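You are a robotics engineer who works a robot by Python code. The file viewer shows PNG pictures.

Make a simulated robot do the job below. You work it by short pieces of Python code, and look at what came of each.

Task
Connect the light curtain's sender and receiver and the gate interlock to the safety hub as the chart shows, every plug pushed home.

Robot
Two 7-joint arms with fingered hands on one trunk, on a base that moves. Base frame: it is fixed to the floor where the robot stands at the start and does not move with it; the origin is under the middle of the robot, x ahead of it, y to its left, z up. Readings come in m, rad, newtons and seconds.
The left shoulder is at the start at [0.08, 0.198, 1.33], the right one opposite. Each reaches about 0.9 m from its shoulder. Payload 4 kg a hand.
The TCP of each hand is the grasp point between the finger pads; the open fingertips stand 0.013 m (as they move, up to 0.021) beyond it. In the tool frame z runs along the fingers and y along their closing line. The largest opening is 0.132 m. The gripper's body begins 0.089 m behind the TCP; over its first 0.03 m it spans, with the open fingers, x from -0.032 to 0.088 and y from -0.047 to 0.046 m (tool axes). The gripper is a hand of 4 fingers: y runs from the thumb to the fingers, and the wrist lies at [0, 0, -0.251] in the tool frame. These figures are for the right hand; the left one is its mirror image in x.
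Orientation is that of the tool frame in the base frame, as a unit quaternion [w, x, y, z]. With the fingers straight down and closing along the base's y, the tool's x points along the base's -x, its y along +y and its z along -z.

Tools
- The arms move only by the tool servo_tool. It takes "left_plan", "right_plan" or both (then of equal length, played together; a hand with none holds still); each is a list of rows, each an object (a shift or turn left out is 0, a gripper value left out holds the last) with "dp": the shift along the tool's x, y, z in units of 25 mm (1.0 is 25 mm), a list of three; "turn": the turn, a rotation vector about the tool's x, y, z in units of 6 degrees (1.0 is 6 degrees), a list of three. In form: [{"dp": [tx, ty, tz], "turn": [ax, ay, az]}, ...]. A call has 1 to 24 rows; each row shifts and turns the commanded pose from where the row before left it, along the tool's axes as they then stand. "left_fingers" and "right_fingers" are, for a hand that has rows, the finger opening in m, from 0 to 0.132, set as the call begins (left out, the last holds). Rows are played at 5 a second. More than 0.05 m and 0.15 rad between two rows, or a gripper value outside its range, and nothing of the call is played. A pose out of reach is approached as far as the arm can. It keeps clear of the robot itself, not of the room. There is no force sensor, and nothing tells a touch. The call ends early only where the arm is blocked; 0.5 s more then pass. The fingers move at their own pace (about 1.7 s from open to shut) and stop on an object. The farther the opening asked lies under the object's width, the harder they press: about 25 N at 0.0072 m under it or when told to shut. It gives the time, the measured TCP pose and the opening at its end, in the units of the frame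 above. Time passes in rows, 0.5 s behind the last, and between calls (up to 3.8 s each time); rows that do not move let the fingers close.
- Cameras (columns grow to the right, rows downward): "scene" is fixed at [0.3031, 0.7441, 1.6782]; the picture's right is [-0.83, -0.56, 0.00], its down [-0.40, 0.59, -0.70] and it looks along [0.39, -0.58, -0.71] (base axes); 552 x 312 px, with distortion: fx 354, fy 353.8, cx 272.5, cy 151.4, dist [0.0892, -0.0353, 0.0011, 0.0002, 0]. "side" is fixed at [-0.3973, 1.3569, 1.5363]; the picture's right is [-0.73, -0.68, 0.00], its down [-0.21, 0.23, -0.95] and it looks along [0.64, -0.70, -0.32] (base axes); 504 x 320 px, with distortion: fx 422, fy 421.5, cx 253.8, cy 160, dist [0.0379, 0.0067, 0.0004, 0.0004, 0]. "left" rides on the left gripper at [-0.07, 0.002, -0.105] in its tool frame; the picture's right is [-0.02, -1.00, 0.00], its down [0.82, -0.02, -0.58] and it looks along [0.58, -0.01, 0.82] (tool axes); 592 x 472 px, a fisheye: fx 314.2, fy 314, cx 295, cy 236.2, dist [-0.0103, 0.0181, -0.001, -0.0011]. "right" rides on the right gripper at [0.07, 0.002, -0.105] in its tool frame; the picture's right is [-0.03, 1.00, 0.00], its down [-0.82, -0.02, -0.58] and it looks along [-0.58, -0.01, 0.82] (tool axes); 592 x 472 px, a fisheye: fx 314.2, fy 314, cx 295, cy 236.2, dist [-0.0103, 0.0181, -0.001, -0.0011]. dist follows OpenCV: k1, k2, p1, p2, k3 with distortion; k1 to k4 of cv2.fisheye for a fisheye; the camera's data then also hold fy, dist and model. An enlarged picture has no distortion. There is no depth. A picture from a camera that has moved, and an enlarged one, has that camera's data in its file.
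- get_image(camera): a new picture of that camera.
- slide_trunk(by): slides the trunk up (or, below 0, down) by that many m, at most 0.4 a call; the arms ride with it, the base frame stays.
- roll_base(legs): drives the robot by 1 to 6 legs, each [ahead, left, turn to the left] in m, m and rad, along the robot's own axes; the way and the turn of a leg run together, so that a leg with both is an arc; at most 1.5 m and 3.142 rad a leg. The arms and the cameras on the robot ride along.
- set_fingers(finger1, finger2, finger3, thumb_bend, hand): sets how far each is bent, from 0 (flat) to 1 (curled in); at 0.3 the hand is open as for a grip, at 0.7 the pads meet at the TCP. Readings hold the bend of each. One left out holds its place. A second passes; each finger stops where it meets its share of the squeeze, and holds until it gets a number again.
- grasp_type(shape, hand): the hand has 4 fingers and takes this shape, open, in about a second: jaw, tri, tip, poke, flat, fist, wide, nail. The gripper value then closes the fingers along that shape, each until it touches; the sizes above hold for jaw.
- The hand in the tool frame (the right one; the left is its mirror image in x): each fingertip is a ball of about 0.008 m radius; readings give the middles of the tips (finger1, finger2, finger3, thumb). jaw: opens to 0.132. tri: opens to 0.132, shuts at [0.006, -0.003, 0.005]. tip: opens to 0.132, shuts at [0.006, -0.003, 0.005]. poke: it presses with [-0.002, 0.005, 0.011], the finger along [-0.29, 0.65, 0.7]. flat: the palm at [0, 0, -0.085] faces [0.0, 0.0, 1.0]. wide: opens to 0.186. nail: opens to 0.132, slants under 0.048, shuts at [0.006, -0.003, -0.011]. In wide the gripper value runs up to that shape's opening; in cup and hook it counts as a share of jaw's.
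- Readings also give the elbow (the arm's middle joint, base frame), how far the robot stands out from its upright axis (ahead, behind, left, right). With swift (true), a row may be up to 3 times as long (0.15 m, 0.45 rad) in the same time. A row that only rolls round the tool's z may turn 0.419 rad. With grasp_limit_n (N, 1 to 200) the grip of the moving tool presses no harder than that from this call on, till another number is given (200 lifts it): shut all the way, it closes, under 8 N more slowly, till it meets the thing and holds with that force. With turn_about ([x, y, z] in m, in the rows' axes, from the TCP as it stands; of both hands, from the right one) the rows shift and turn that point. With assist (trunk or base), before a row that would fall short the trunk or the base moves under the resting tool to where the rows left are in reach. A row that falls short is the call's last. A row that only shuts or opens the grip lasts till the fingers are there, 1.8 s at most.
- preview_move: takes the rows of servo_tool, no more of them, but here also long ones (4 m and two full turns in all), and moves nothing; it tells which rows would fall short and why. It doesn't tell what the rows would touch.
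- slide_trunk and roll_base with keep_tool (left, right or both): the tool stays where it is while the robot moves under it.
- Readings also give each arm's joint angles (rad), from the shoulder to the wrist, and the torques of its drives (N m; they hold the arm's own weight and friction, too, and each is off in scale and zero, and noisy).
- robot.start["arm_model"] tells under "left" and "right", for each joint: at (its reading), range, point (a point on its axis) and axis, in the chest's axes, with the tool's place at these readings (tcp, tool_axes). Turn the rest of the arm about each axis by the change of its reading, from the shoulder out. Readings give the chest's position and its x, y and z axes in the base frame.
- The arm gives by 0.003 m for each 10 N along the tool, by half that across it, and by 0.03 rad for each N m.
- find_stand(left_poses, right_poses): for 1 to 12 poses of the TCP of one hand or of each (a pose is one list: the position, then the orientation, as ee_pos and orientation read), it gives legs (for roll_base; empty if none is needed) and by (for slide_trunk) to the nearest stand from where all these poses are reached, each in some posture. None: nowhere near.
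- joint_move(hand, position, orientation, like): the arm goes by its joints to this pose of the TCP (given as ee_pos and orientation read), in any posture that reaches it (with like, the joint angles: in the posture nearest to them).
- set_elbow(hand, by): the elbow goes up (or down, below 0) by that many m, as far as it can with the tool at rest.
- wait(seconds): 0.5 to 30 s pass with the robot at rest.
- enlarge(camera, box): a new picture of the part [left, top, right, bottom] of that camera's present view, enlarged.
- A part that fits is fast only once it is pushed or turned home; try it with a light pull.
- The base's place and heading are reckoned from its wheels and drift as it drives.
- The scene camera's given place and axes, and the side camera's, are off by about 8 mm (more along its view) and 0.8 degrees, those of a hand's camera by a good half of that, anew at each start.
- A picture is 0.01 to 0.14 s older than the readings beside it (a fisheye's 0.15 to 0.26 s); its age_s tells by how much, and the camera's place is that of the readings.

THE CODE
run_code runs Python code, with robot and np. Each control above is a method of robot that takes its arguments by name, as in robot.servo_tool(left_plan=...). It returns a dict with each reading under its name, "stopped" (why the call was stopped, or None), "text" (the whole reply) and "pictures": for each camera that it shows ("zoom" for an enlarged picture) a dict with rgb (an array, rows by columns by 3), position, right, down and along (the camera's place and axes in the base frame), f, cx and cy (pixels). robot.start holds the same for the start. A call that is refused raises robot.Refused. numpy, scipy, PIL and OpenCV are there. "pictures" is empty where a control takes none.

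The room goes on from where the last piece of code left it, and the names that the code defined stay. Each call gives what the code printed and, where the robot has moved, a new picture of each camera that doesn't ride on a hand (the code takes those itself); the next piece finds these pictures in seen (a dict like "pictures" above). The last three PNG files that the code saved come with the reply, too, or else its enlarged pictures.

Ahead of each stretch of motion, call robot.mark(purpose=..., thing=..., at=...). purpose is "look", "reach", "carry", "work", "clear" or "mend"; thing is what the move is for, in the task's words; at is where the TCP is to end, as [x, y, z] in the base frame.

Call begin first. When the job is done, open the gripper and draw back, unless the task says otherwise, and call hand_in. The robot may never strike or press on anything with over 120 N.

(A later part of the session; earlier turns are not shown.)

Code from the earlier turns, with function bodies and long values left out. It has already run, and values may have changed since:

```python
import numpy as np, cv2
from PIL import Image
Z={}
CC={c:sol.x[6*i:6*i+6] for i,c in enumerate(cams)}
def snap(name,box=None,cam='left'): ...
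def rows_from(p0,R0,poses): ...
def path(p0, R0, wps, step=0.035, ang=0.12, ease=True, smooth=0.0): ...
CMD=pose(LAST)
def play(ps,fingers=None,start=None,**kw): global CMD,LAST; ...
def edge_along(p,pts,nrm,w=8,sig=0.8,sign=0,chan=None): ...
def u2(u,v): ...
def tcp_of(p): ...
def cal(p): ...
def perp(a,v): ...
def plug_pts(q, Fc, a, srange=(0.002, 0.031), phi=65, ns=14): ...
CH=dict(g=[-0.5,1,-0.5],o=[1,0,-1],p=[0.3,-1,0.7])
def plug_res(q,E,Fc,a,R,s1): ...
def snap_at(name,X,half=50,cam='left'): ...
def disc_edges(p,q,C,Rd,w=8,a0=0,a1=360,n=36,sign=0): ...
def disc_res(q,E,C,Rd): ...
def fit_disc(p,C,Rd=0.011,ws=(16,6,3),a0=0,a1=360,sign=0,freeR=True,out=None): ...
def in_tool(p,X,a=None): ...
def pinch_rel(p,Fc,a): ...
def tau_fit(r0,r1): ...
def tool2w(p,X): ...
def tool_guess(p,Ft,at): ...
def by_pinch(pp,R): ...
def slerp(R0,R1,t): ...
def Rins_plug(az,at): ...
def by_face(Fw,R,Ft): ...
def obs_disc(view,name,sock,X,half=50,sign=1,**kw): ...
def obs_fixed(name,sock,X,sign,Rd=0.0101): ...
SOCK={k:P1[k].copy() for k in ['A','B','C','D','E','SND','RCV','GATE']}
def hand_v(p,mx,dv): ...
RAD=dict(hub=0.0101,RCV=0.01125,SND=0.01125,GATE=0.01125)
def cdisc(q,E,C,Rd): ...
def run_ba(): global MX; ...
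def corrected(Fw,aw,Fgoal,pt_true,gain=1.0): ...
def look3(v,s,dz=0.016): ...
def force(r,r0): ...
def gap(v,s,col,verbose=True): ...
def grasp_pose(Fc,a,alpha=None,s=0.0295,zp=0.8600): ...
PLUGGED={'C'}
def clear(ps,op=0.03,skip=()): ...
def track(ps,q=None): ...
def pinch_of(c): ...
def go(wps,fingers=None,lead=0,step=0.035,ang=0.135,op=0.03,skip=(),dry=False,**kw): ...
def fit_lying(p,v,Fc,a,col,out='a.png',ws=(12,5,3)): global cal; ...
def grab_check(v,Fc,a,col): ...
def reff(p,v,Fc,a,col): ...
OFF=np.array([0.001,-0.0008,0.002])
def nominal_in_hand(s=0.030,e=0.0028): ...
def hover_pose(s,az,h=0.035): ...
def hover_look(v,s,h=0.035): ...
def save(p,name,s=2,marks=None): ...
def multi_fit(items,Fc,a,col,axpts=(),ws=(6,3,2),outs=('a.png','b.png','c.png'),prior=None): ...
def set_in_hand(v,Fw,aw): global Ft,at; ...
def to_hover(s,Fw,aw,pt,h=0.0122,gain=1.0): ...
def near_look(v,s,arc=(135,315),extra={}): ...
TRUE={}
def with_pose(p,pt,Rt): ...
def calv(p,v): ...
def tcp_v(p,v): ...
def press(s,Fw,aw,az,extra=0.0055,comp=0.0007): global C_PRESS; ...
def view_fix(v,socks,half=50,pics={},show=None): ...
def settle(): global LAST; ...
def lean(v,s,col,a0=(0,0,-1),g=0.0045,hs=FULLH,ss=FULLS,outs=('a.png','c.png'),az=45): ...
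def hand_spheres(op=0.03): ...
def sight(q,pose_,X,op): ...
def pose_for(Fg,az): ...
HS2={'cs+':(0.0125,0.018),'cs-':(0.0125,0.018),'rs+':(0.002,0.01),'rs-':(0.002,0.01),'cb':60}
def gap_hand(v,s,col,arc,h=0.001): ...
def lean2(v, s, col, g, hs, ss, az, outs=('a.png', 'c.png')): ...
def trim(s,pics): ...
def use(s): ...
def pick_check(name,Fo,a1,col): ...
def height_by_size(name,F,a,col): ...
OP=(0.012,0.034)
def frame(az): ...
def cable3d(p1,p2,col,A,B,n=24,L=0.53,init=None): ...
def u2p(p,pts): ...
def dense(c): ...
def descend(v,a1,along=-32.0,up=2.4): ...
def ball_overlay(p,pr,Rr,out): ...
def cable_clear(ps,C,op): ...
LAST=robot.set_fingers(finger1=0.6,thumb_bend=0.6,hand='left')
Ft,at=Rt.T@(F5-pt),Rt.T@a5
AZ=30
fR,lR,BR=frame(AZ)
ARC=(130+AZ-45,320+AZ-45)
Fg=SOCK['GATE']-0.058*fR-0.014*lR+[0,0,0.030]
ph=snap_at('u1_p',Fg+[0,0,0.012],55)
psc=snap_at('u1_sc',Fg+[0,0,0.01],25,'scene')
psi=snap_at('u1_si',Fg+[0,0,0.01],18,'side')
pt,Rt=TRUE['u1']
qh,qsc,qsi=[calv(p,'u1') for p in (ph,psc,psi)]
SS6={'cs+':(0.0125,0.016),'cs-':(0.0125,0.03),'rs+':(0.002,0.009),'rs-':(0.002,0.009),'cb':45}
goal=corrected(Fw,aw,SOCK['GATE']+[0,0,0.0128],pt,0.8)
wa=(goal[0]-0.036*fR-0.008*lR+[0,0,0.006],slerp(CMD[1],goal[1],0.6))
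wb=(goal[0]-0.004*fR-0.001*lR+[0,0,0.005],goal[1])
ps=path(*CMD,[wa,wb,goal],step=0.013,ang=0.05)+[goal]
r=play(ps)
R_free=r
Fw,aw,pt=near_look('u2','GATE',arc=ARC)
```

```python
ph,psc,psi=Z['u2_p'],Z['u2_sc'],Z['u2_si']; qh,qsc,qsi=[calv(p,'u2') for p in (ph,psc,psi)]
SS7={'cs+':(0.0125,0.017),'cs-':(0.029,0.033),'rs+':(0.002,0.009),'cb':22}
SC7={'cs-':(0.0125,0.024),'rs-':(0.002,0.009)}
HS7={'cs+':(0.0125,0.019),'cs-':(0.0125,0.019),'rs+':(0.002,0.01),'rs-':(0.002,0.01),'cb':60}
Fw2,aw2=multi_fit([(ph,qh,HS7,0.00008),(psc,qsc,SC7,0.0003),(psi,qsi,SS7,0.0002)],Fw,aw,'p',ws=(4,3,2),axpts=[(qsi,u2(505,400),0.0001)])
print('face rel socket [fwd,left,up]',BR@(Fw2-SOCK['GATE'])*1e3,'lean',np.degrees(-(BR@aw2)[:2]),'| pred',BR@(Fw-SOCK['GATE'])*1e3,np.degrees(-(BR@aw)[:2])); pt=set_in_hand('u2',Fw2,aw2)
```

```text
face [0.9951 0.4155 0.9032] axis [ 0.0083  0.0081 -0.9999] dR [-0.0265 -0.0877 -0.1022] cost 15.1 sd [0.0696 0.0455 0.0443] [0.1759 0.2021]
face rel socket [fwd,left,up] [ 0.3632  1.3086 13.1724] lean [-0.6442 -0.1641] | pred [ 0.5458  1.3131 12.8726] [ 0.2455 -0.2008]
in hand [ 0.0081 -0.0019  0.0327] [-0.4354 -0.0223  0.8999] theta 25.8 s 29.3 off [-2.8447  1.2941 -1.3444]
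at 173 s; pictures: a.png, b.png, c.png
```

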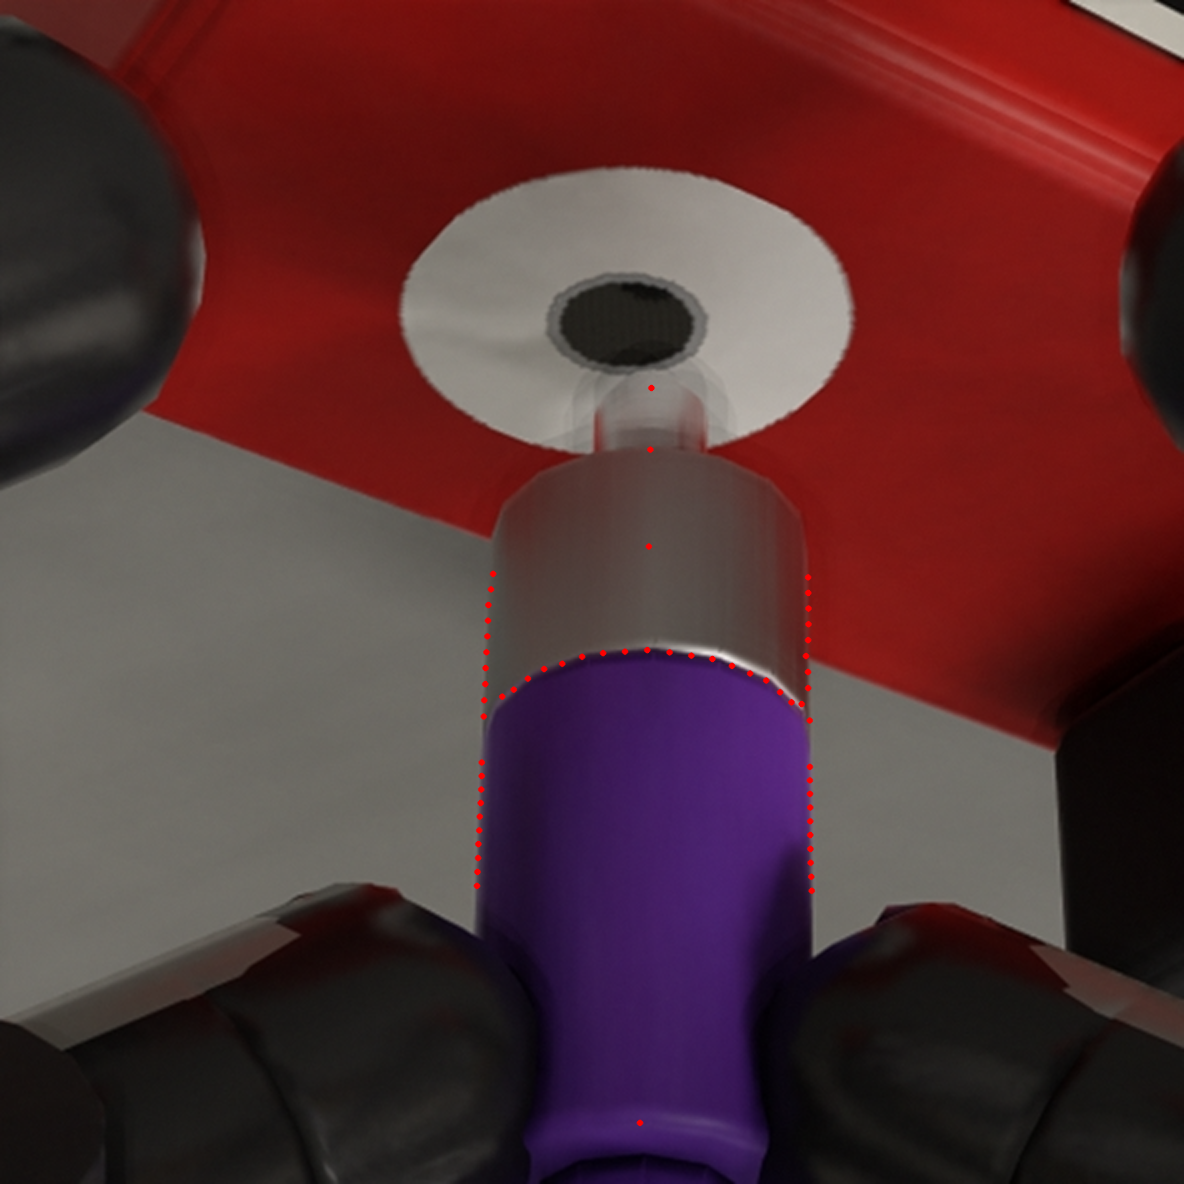

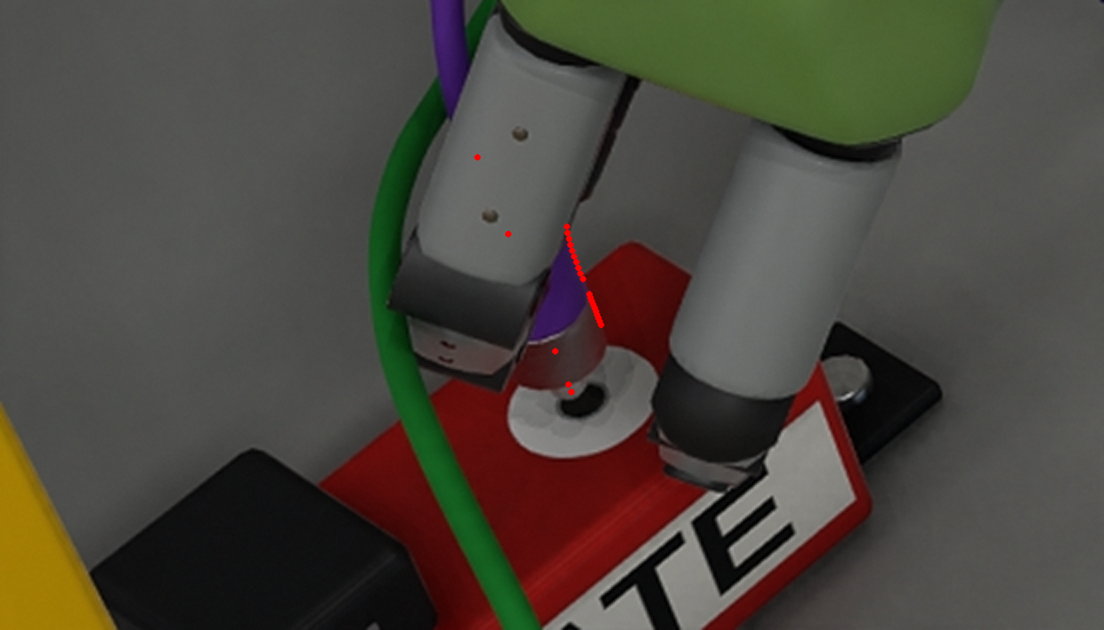

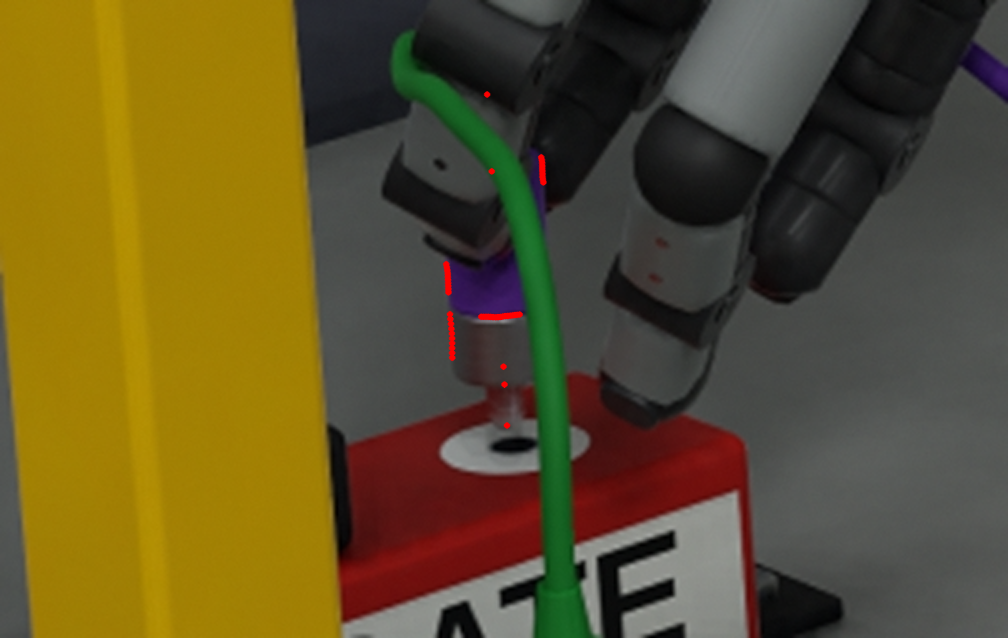

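```python
robot.mark(purpose='work',thing='purple plug into the gate interlock',at=(CMD[0]+[0,0,-0.013]).tolist())
r=press('GATE',Fw2,aw2,AZ,extra=0.009,comp=0.0005)
look3('u3','GATE'); gap('u3','GATE','p'); g=gap_hand('u3','GATE','p',ARC,0.001); Fw,aw,pw=lean2('u3','GATE','p',g,HS7,{'cs+':(0.0125,0.017),'rs+':(0.002,0.009),'cb':22},AZ)
```

```text
t 175.2 stopped None pos [0.9777 0.4029 0.9144] err mm [ 0.9  0.6 10.2] rot err deg [ 0.56 -0.87  0.31] w 0.0339
   q [0.283, 0.555, 0.428, 0.75, 0.339, -1.501, -0.874] tau [0.13, 15.94, 6.87, 3.33, 0.24, -0.36, -0.09] chest [0.2626, -0.0027, 1.3308]
[0.6, 0.69, 0.68, 0.59] [[-0.0182, 0.0243, 0.0051], [0.0179, 0.0095, 0.0037], [0.0179, -0.0123, 0.0025], [-0.0176, -0.0257, 0.0043]] F [-1.4953 -0.1099 11.1949]
u3 face over socket, mm (scene, side): [np.float64(0.64), np.float64(0.53)]
disc [0.9959 0.4155 0.8882] R mm 11.126 rms mm 0.03
view u3 [-0.3682 -1.1919  1.7243] [-0.0002  0.0008 -0.0016] cost 5.5 true-cmd [ 1.2954 -0.7678 11.563 ]
gap by hand camera mm 1.3
face [0.9956 0.4141 0.891 ] axis [-0.0319  0.0034 -0.9995] dR [ 0.0114 -0.0656] cost 49.1 sd [0.0875 0.062  0.1339] [0.4347 0.3557]
[fwd,left,up] mm: face [ 0.085  -0.1534  0.9212] lean deg [ 1.4837 -1.0835] pinch [-3.9798 -0.6174 31.1553] s 30.1 pinch-axis [-4.8449  0.1056  0.1275]
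at 175 s; pictures: scene, side, b.png, a.png, c.png
```

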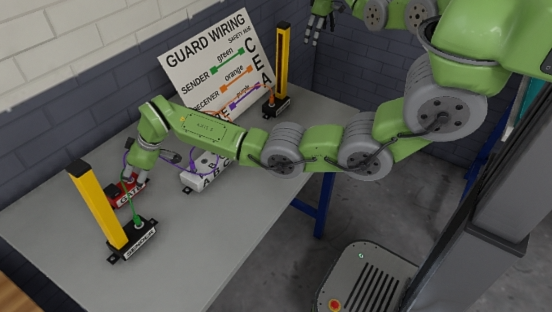

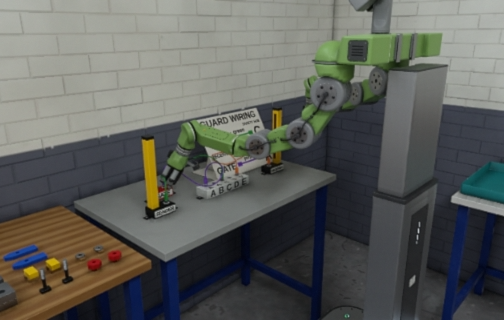

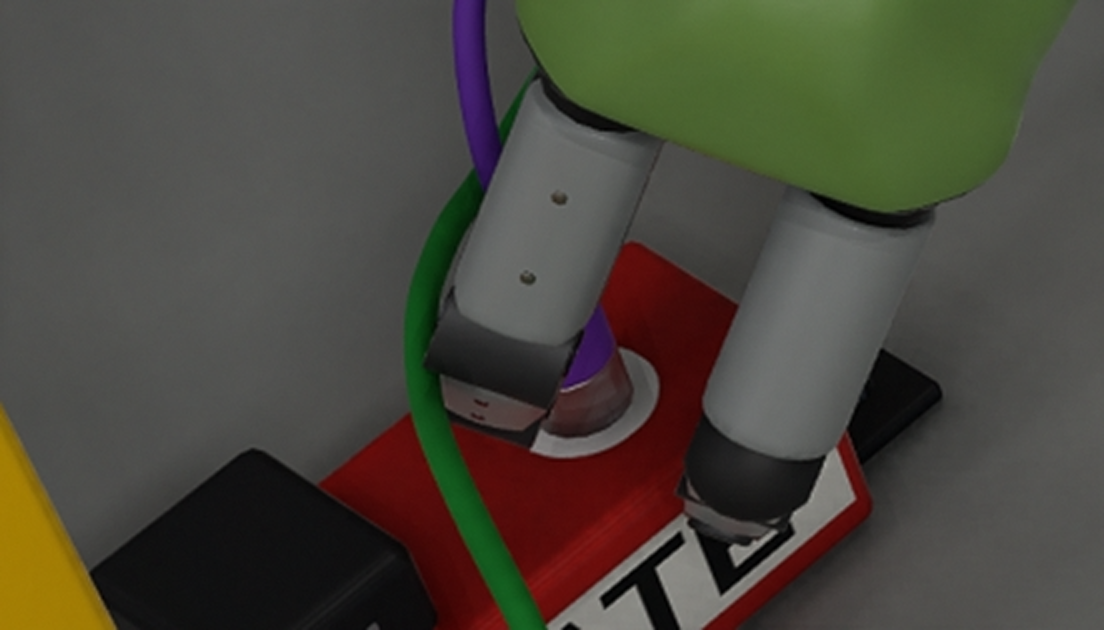

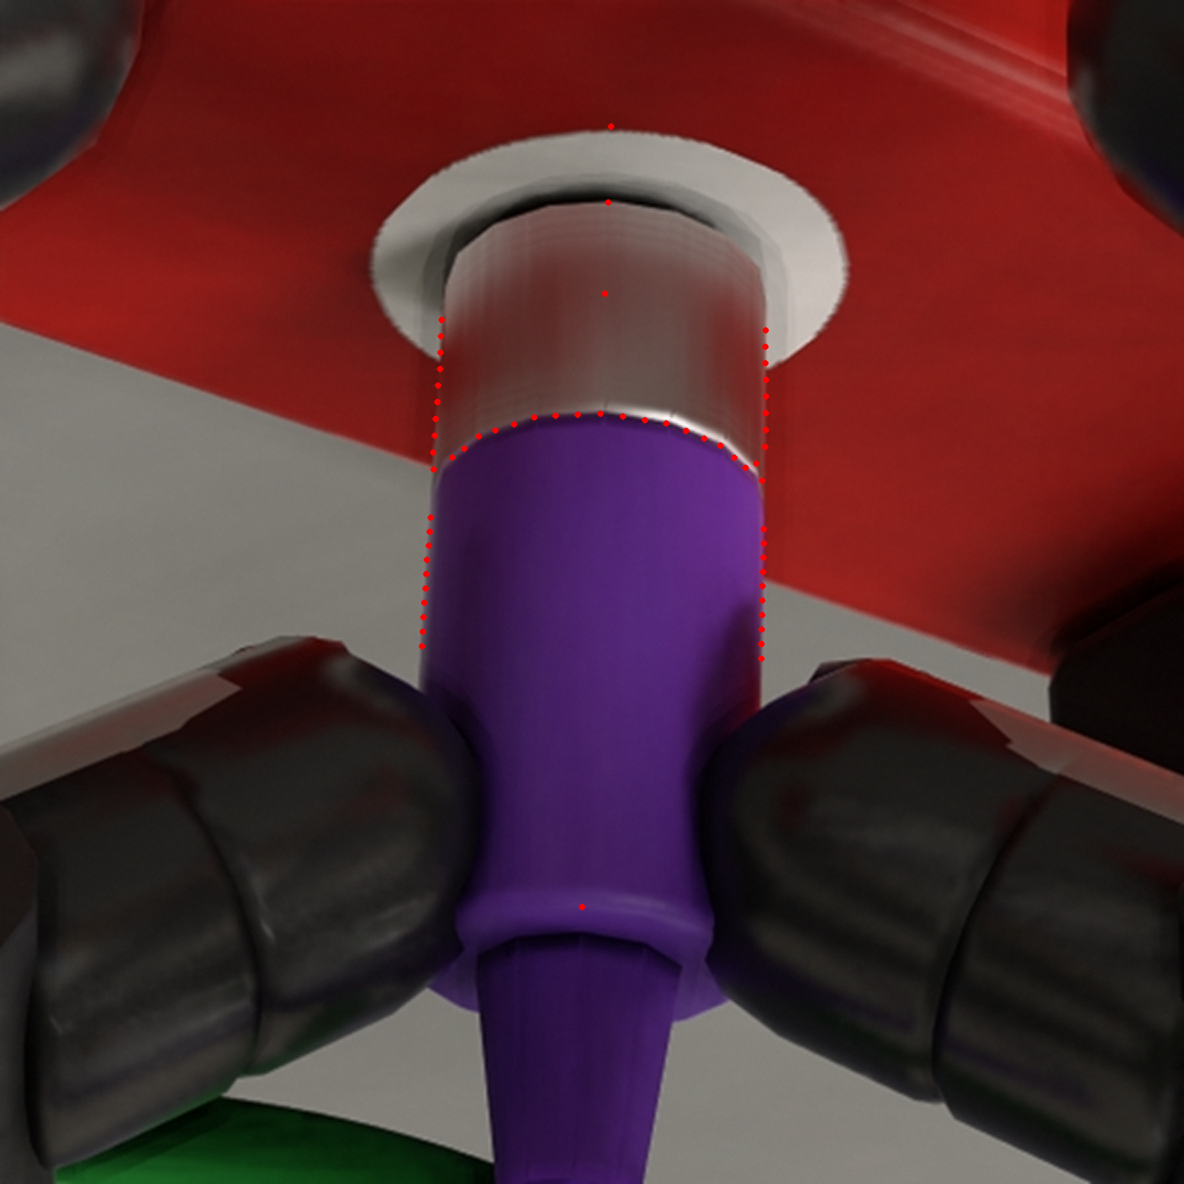

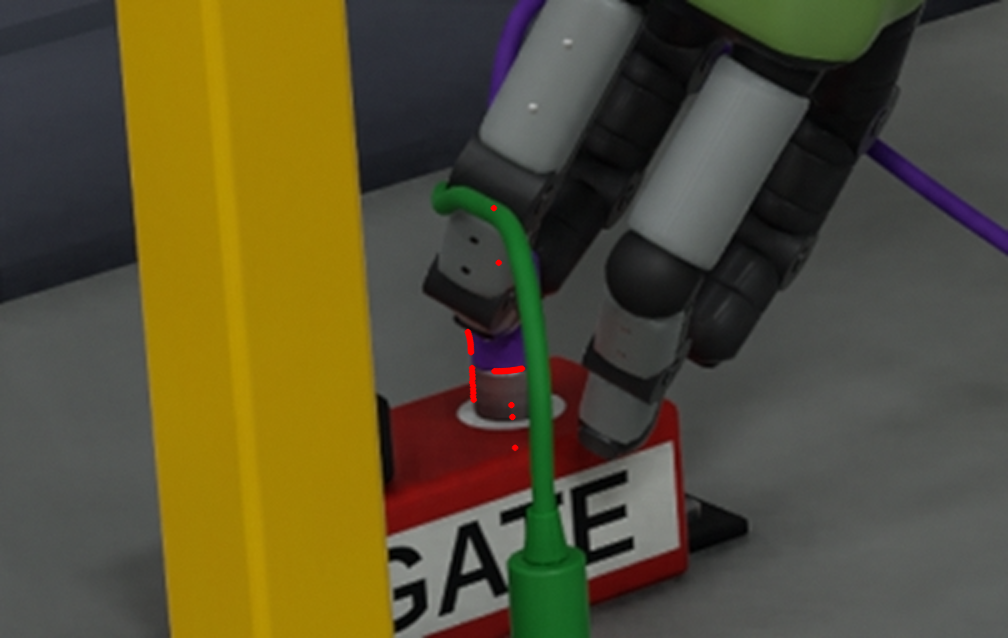

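```python
c0,Rr=CMD; d=-0.0013*fR+0.0008*lR
r=play([(c0+0.7*d+[0,0,-0.0012],Rr),(c0+d+[0,0,-0.003],Rr),(c0+d+[0,0,-0.003],Rr)]); print('F',force(r,R_free),r['left_fingertips'])
look3('u4','GATE'); gap('u4','GATE','p'); g=gap_hand('u4','GATE','p',ARC,0.001); Fw,aw,pw=lean2('u4','GATE','p',g,HS7,{'cs+':(0.0125,0.016),'rs+':(0.002,0.009),'cb':22},AZ)
```

```text
t 176.0 stopped None pos [0.9775 0.4029 0.9141] err mm [ 2.2  0.5 12.9] rot err deg [ 0.62 -1.09  0.3 ] w 0.0339
   q [0.284, 0.553, 0.428, 0.752, 0.337, -1.496, -0.876] tau [0.0, 13.48, 5.66, 2.26, 0.24, -0.5, -0.12] chest [0.2626, -0.0018, 1.3308]
F [-2.3763 -0.5922 14.3528] [[-0.0182, 0.0243, 0.0051], [0.0179, 0.0095, 0.0037], [0.0179, -0.0123, 0.0025], [-0.0176, -0.0257, 0.0043]]
u4 face over socket, mm (scene, side): [np.float64(0.39), np.float64(0.43)]
disc [0.9952 0.4159 0.8907] R mm 11.126 rms mm 0.029
view u4 [ 0.2556 -1.7551 -0.6263] [-0.0043  0.0005 -0.002 ] cost 4.0 true-cmd [ 2.4605 -0.764  13.1508]
gap by hand camera mm 0.02
face [0.9955 0.4141 0.8904] axis [ 0.0057  0.02   -0.9998] dR [0.0035 0.1222] cost 11.7 sd [0.092  0.0622 0.1104] [0.3584 0.3055]
[fwd,left,up] mm: face [ 0.0204 -0.0778  0.2948] lean deg [-0.8549 -0.8276] pinch [-4.2911 -0.3861 29.8099] s 29.6 pinch-axis [-3.8702  0.119  -0.056 ]
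at 176 s; pictures: scene, side, b.png, a.png, c.png
```

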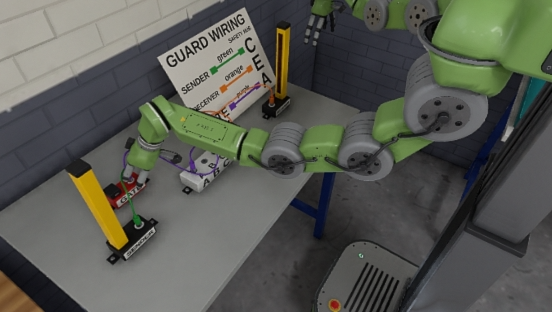

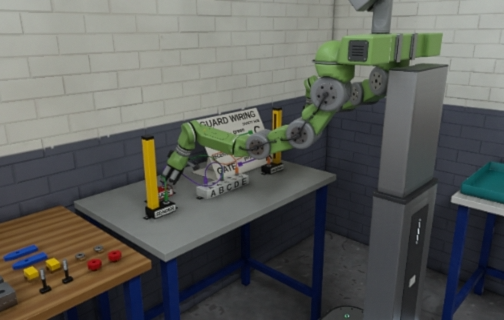

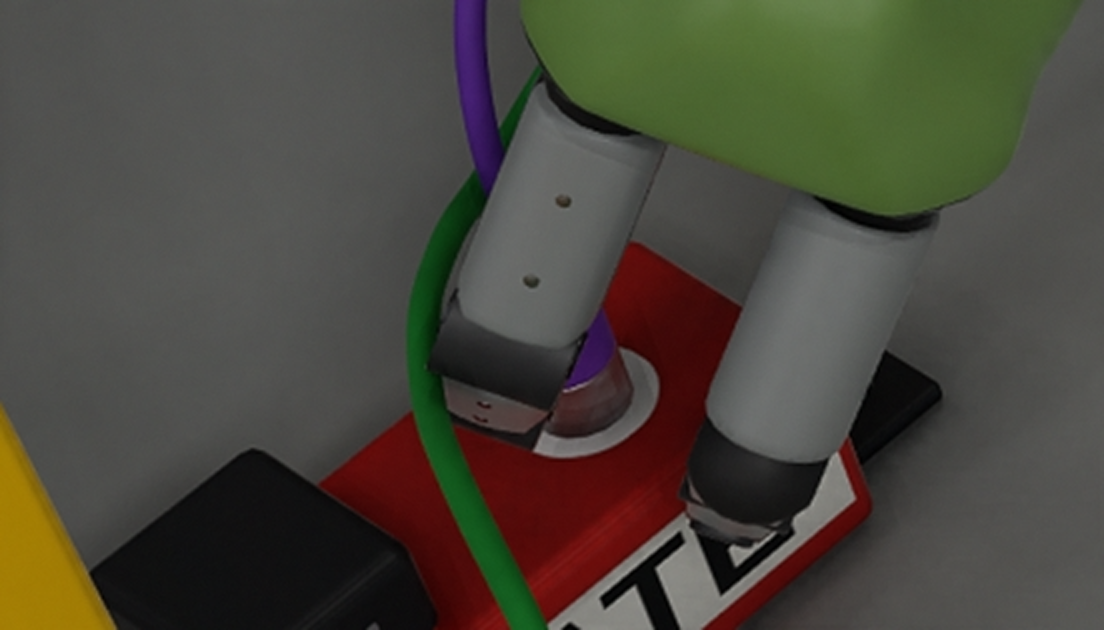

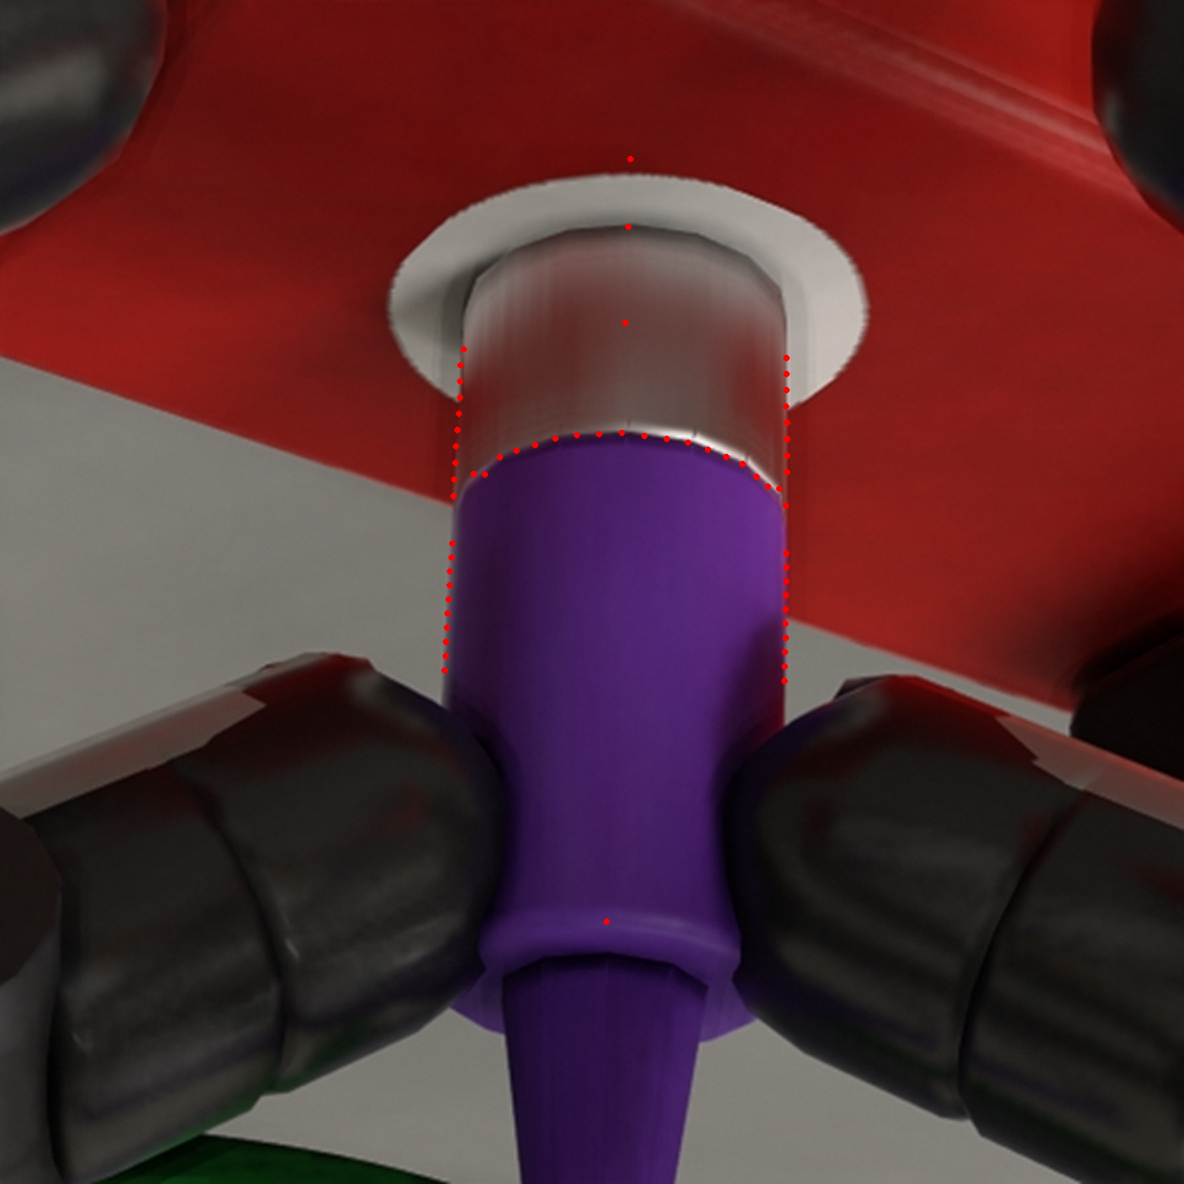

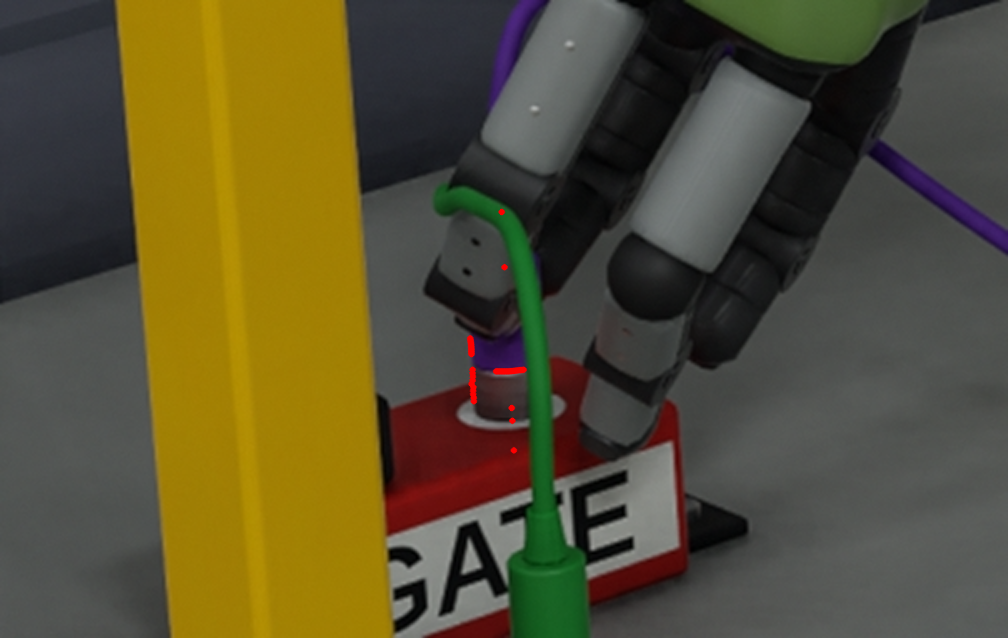

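```python
c0,Rr=CMD
robot.mark(purpose='work',thing='light pull on the purple plug in the gate interlock',at=(c0+[0,0,0.0145]).tolist())
r=play([(c0+0.0006*fR+[0,0,0.0055],Rr),(c0+0.0015*fR+[0,0,0.0115],Rr),(c0+0.002*fR+[0,0,0.0148],Rr)]); print('F',force(r,R_free),r['left_fingertips'])
look3('u5','GATE'); gap('u5','GATE','p'); PLUGGED.add('GATE')
save(snap('x'),'a.png',s=2); save(snap('w_sc',[90,100,290,213],'scene'),'b.png'); save(snap('w_si',[135,130,265,212],'side'),'c.png')
```

```text
t 176.8 stopped None pos [0.9764 0.4045 0.9163] err mm [-0.6  1.1  0.3] rot err deg [ 0.1  -0.02  0.25] w 0.0339
   q [0.286, 0.553, 0.443, 0.749, 0.356, -1.532, -0.867] tau [1.32, 28.7, 13.29, 8.39, -0.47, 0.35, -0.09] chest [0.2642, -0.0023, 1.33]
F [ 1.6314 -0.6354 -4.042 ] [[-0.0182, 0.0243, 0.0051], [0.0179, 0.0095, 0.0037], [0.0179, -0.0123, 0.0025], [-0.0176, -0.0257, 0.0043]]
u5 face over socket, mm (scene, side): [np.float64(0.21), np.float64(0.27)]
at 177 s; pictures: scene, side, a.png, b.png, c.png
```

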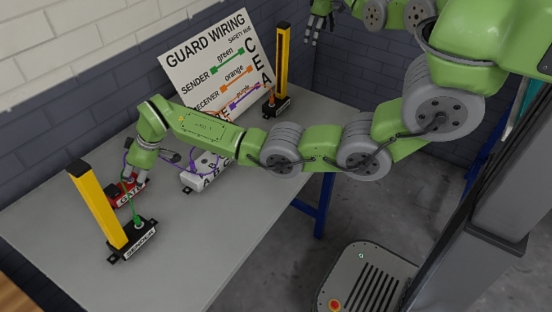

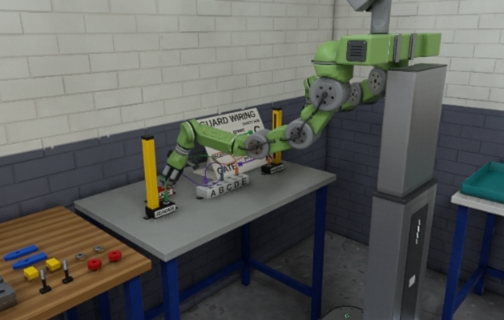

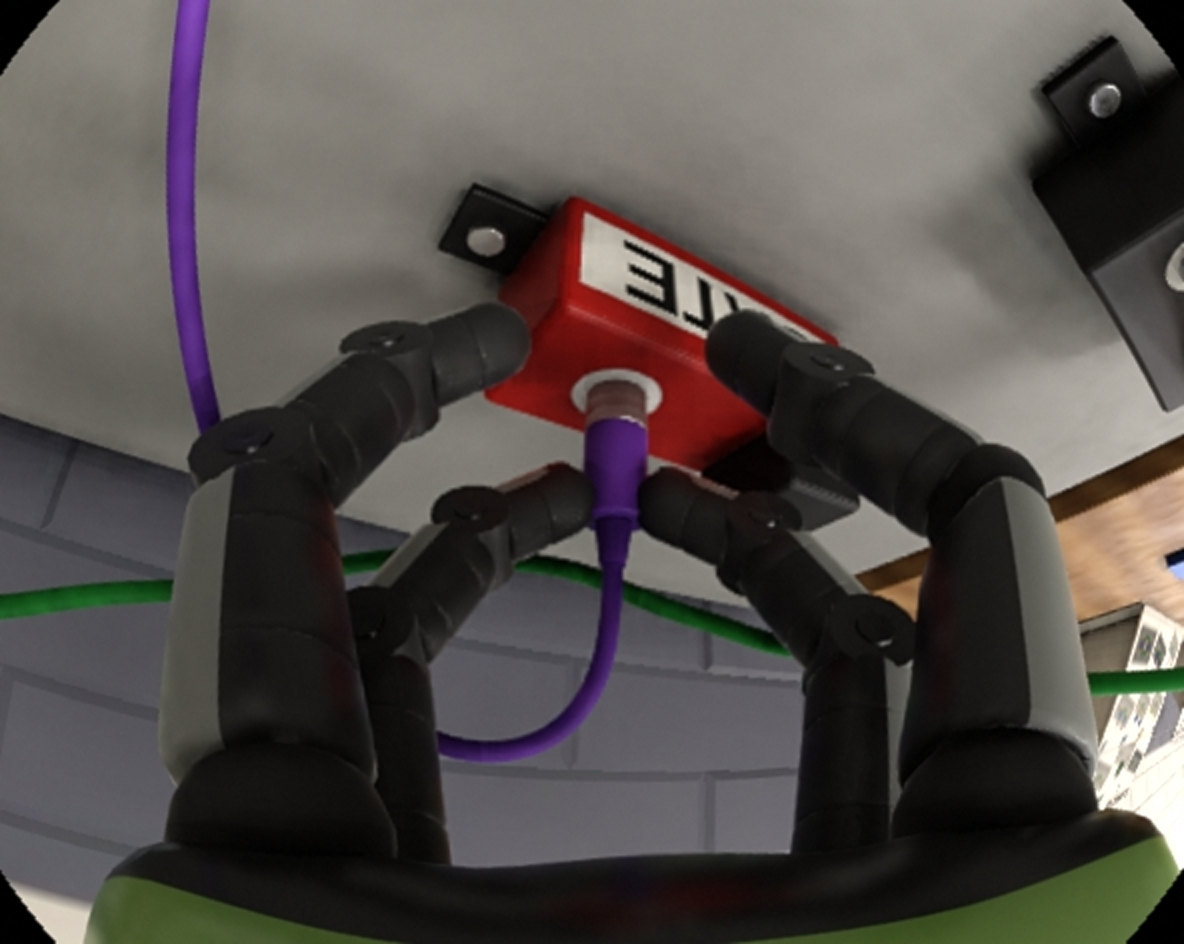

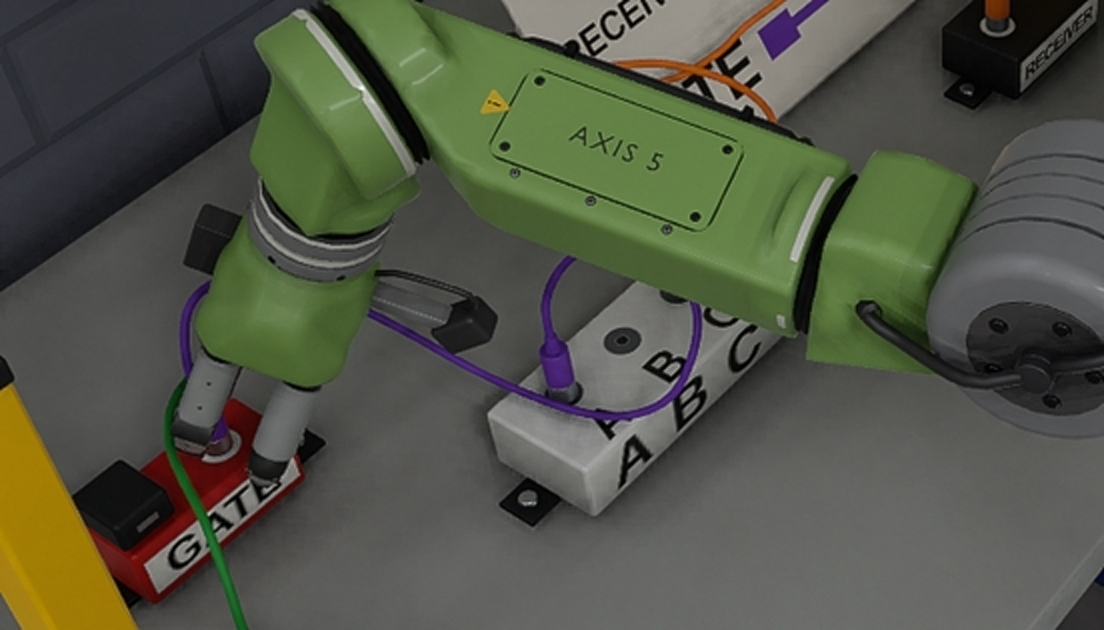

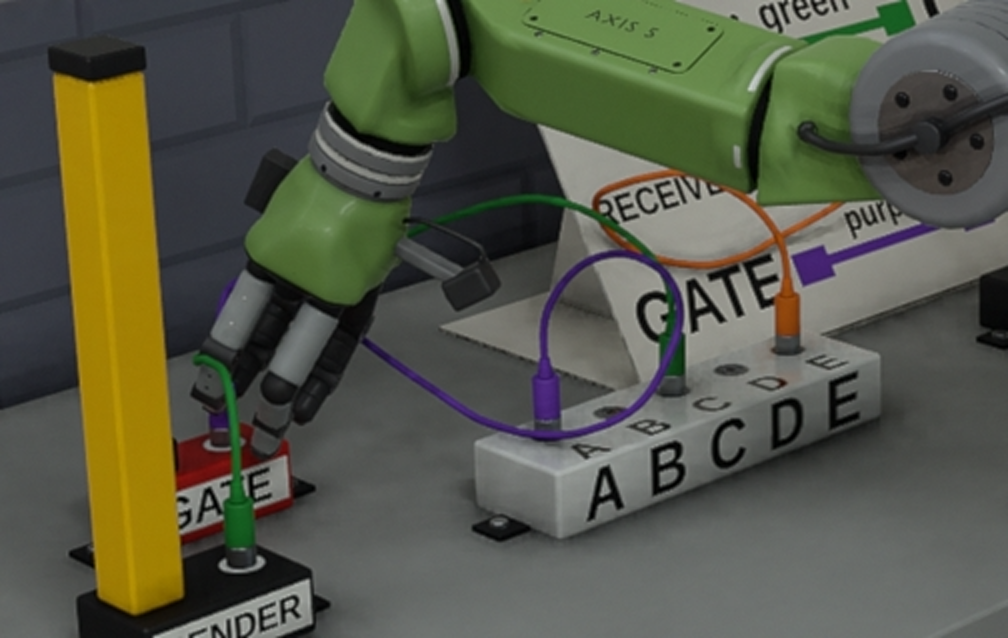

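```python
c0,Rr=CMD; use(None)
w1=(c0-0.04*fR+[0,0,0.03],Rr); w2=(c0-0.08*fR+0.015*lR+[0,0,0.115],Rr); w3=(np.array([0.79,0.365,1.085]),Rr)
ps=[CMD]+path(*CMD,[w1,w2,w3],step=0.028,ang=0.135); k=next(i for i,c in enumerate(ps) if c[0][2]>1.02)+1
print(len(ps),k,clear([(p_+OFF,R_) for p_,R_ in ps[:k]],0.028),clear([(p_+OFF,R_) for p_,R_ in ps[k-1:]],0.12))
pv=robot.preview_move(left_plan=rows_from(*CMD,ps)); assert 'every row is in reach' in pv['text'],pv['text']
robot.mark(purpose='clear',thing='purple plug in the gate interlock',at=w3[0].tolist())
r=play(ps[:k],fingers=0.028)
if not r['stopped']: r=play(ps[k:],fingers=0.12)
settle(); print(LAST['left_width'])
for s,col in (('SND','g'),('C','g'),('RCV','o'),('E','o'),('A','p'),('GATE','p')):
    use(s); snap_at('F'+s+'_si',SOCK[s]+[0,0,0.018],12,'side'); snap_at('F'+s+'_sc',SOCK[s]+[0,0,0.018],18,'scene'); gap('F'+s,s,col)
use(None)
def sheet(k,name):
    ims=[Z['F'+s+k]['rgb'] for s in ('SND','C','RCV','E','A','GATE')]; Image.fromarray(np.vstack([np.hstack(ims[:3]),np.hstack(ims[3:])])).save(name)
sheet('_si','a.png'); sheet('_sc','b.png'); save(snap('w_si',[130,110,330,237],'side'),'c.png')
```

```text
12 7 {'gate': (np.float64(9.2), 0, [-0.018, 0.022, 0.005]), 'gatehead': (np.float64(11.3), 0, [0.018, -0.032, -0.004]), 'plugGATE': (np.float64(1.0), 0, [0.018, -0.022, 0.005])} {}
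t 178.7 stopped None pos [0.8928 0.3744 1.0388] err mm [ 0.8 -1.1  3.8] rot err deg [ 0.21 -0.33  0.13] w 0.0295
   q [0.276, 0.185, 0.911, 1.087, 0.642, -2.136, -0.611] tau [-0.15, 20.64, 10.78, 6.65, -0.04, 0.15, -0.11] chest [0.2621, -0.0029, 1.3285]
t 180.2 stopped None pos [0.791  0.3663 1.0877] err mm [1.  1.3 2.7] rot err deg [ 0.16 -0.23  0.24] w 0.1197
   q [0.328, -0.185, 1.255, 1.323, 0.911, -2.503, -0.421] tau [0.27, 15.05, 10.71, 6.02, -0.03, 0.11, -0.13] chest [0.2629, -0.0028, 1.3292]
0.1202
FSND face over socket, mm (scene, side): [np.float64(-0.25), np.float64(0.08)]
FC face over socket, mm (scene, side): [np.float64(0.88), np.float64(0.35)]
FRCV face over socket, mm (scene, side): [np.float64(1.53), np.float64(-0.31)]
FE face over socket, mm (scene, side): [np.float64(0.27), np.float64(0.31)]
FA face over socket, mm (scene, side): [np.float64(0.83), np.float64(0.57)]
FGATE face over socket, mm (scene, side): [np.float64(-0.01), np.float64(0.05)]
at 181 s; pictures: scene, side, a.png, b.png, c.png
```

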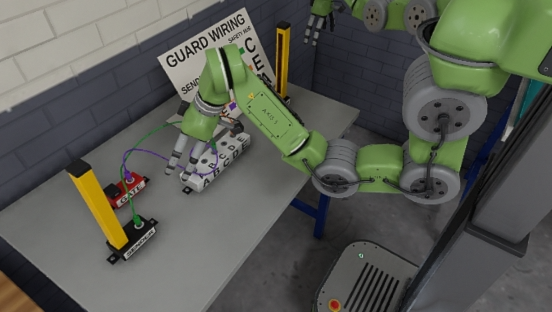

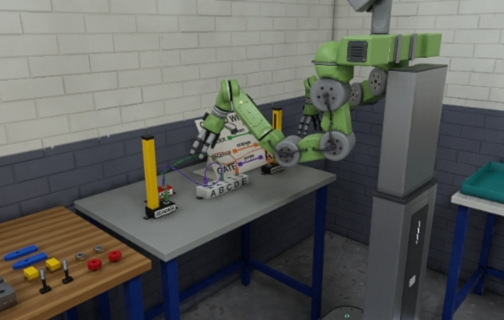

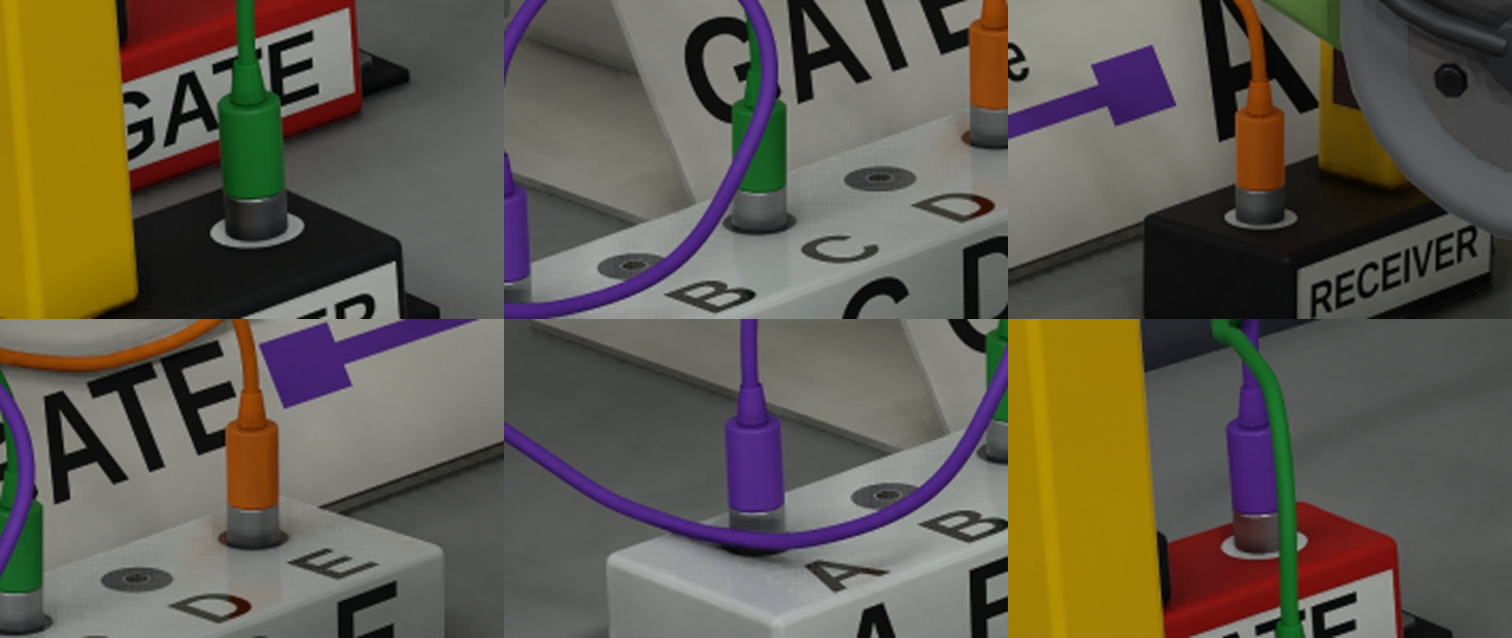

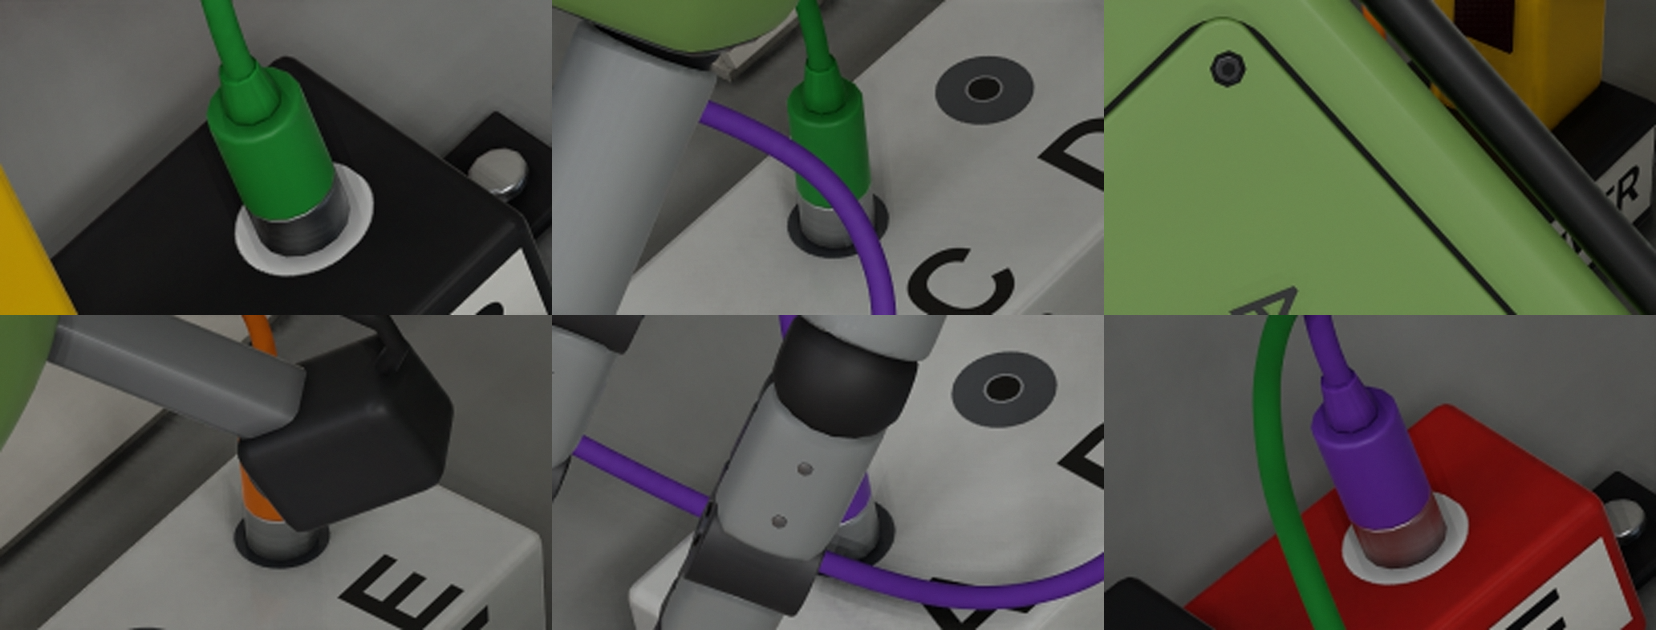

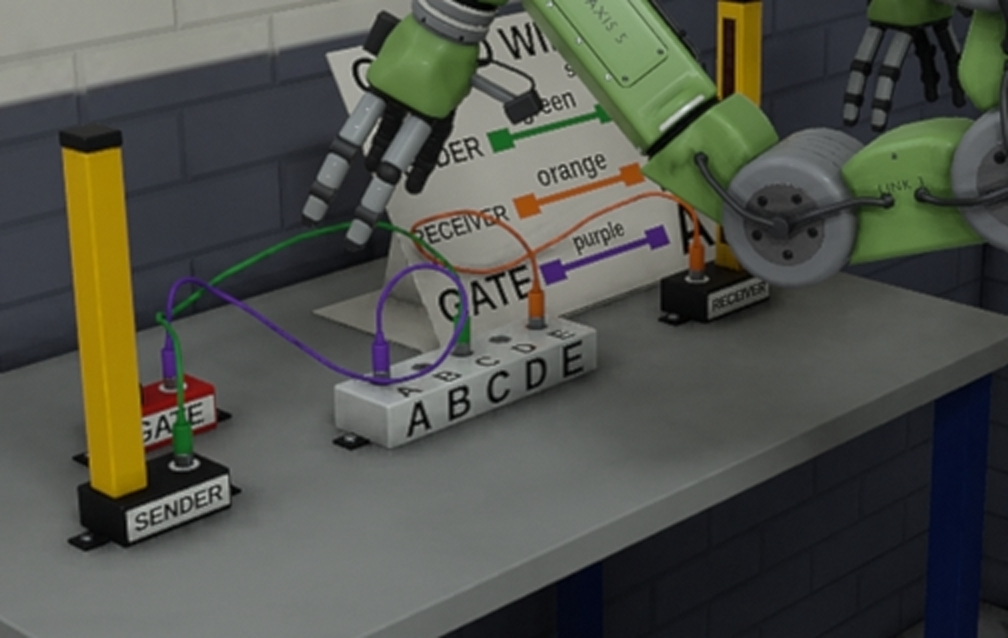

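```python
use(None)
pz=Z['y2_si']; 
def rel_gap(p,s,col,ref,arc=None):
    # trim the camera on reference discs in the same picture, then measure the colour boundary
    use(None); es=[]
    for r_,kw in ref:
        C,Rd,E=fit_disc(p,SOCK[r_],RAD['hub' if r_ in 'ABCDE' else r_],ws=(4,3,2),sign=1 if r_ in 'ABCDE' else -1,freeR=False,**kw)
        d=SOCK[r_]-p['position']; d/=np.linalg.norm(d); e=C-SOCK[r_]; es.append(e-(e@d)*d)
    CC[p['cam']][:3]-=np.mean(es,0); q=cal(p); h=0.001
    for w in (8,4,2):
        m=plug_pts(q,SOCK[s]+[0,0,h],np.array([0,0,-1.]),phi=35); e,st=edge_along(p,*m['cb'],w=w,sign=1,chan=CH[col])
        n=m['cb'][1]; h+=np.median(((e-m['cb'][0])*n).sum(1)/(n*n).sum(1))*1e-4
    use(None); return round(h*1e3,2)
import io,contextlib
with contextlib.redirect_stdout(io.StringIO()):
    res={'C (side, earlier)':rel_gap(Z['y3_si'],'C','g',[('D',{}),('B',{})]),'E pressed (same picture)':rel_gap(Z['y3_si'],'E','o',[('D',{})]),
         'C (side, now)':rel_gap(Z['FC_si'],'C','g',[('D',{})]),'E (side, now)':rel_gap(Z['FE_si'],'E','o',[('D',{})]),
         'A (side, now)':rel_gap(Z['FA_si'],'A','p',[('B',{})])}
print(res)
ph=snap_at('FC_p',SOCK['C']+[0,0,0.015],25); save(ph,'a.png',s=1); save(snap('x'),'b.png')
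p0=robot.start['pictures']['side']['rgb']; p1=robot.get_image(camera='side')['pictures']['side']['rgb']
box=(130,100,340,240); f=lambda im:cv2.resize(np.ascontiguousarray(im[box[1]:box[3],box[0]:box[2]]),None,fx=3.5,fy=3.5,interpolation=cv2.INTER_CUBIC)
Image.fromarray(np.hstack([f(p0),f(p1)])).save('c.png')
```

```text
{'C (side, earlier)': np.float64(0.57), 'E pressed (same picture)': np.float64(0.31), 'C (side, now)': np.float64(0.47), 'E (side, now)': np.float64(0.2), 'A (side, now)': np.float64(0.42)}
at 181 s; pictures: a.png, b.png, c.png
```

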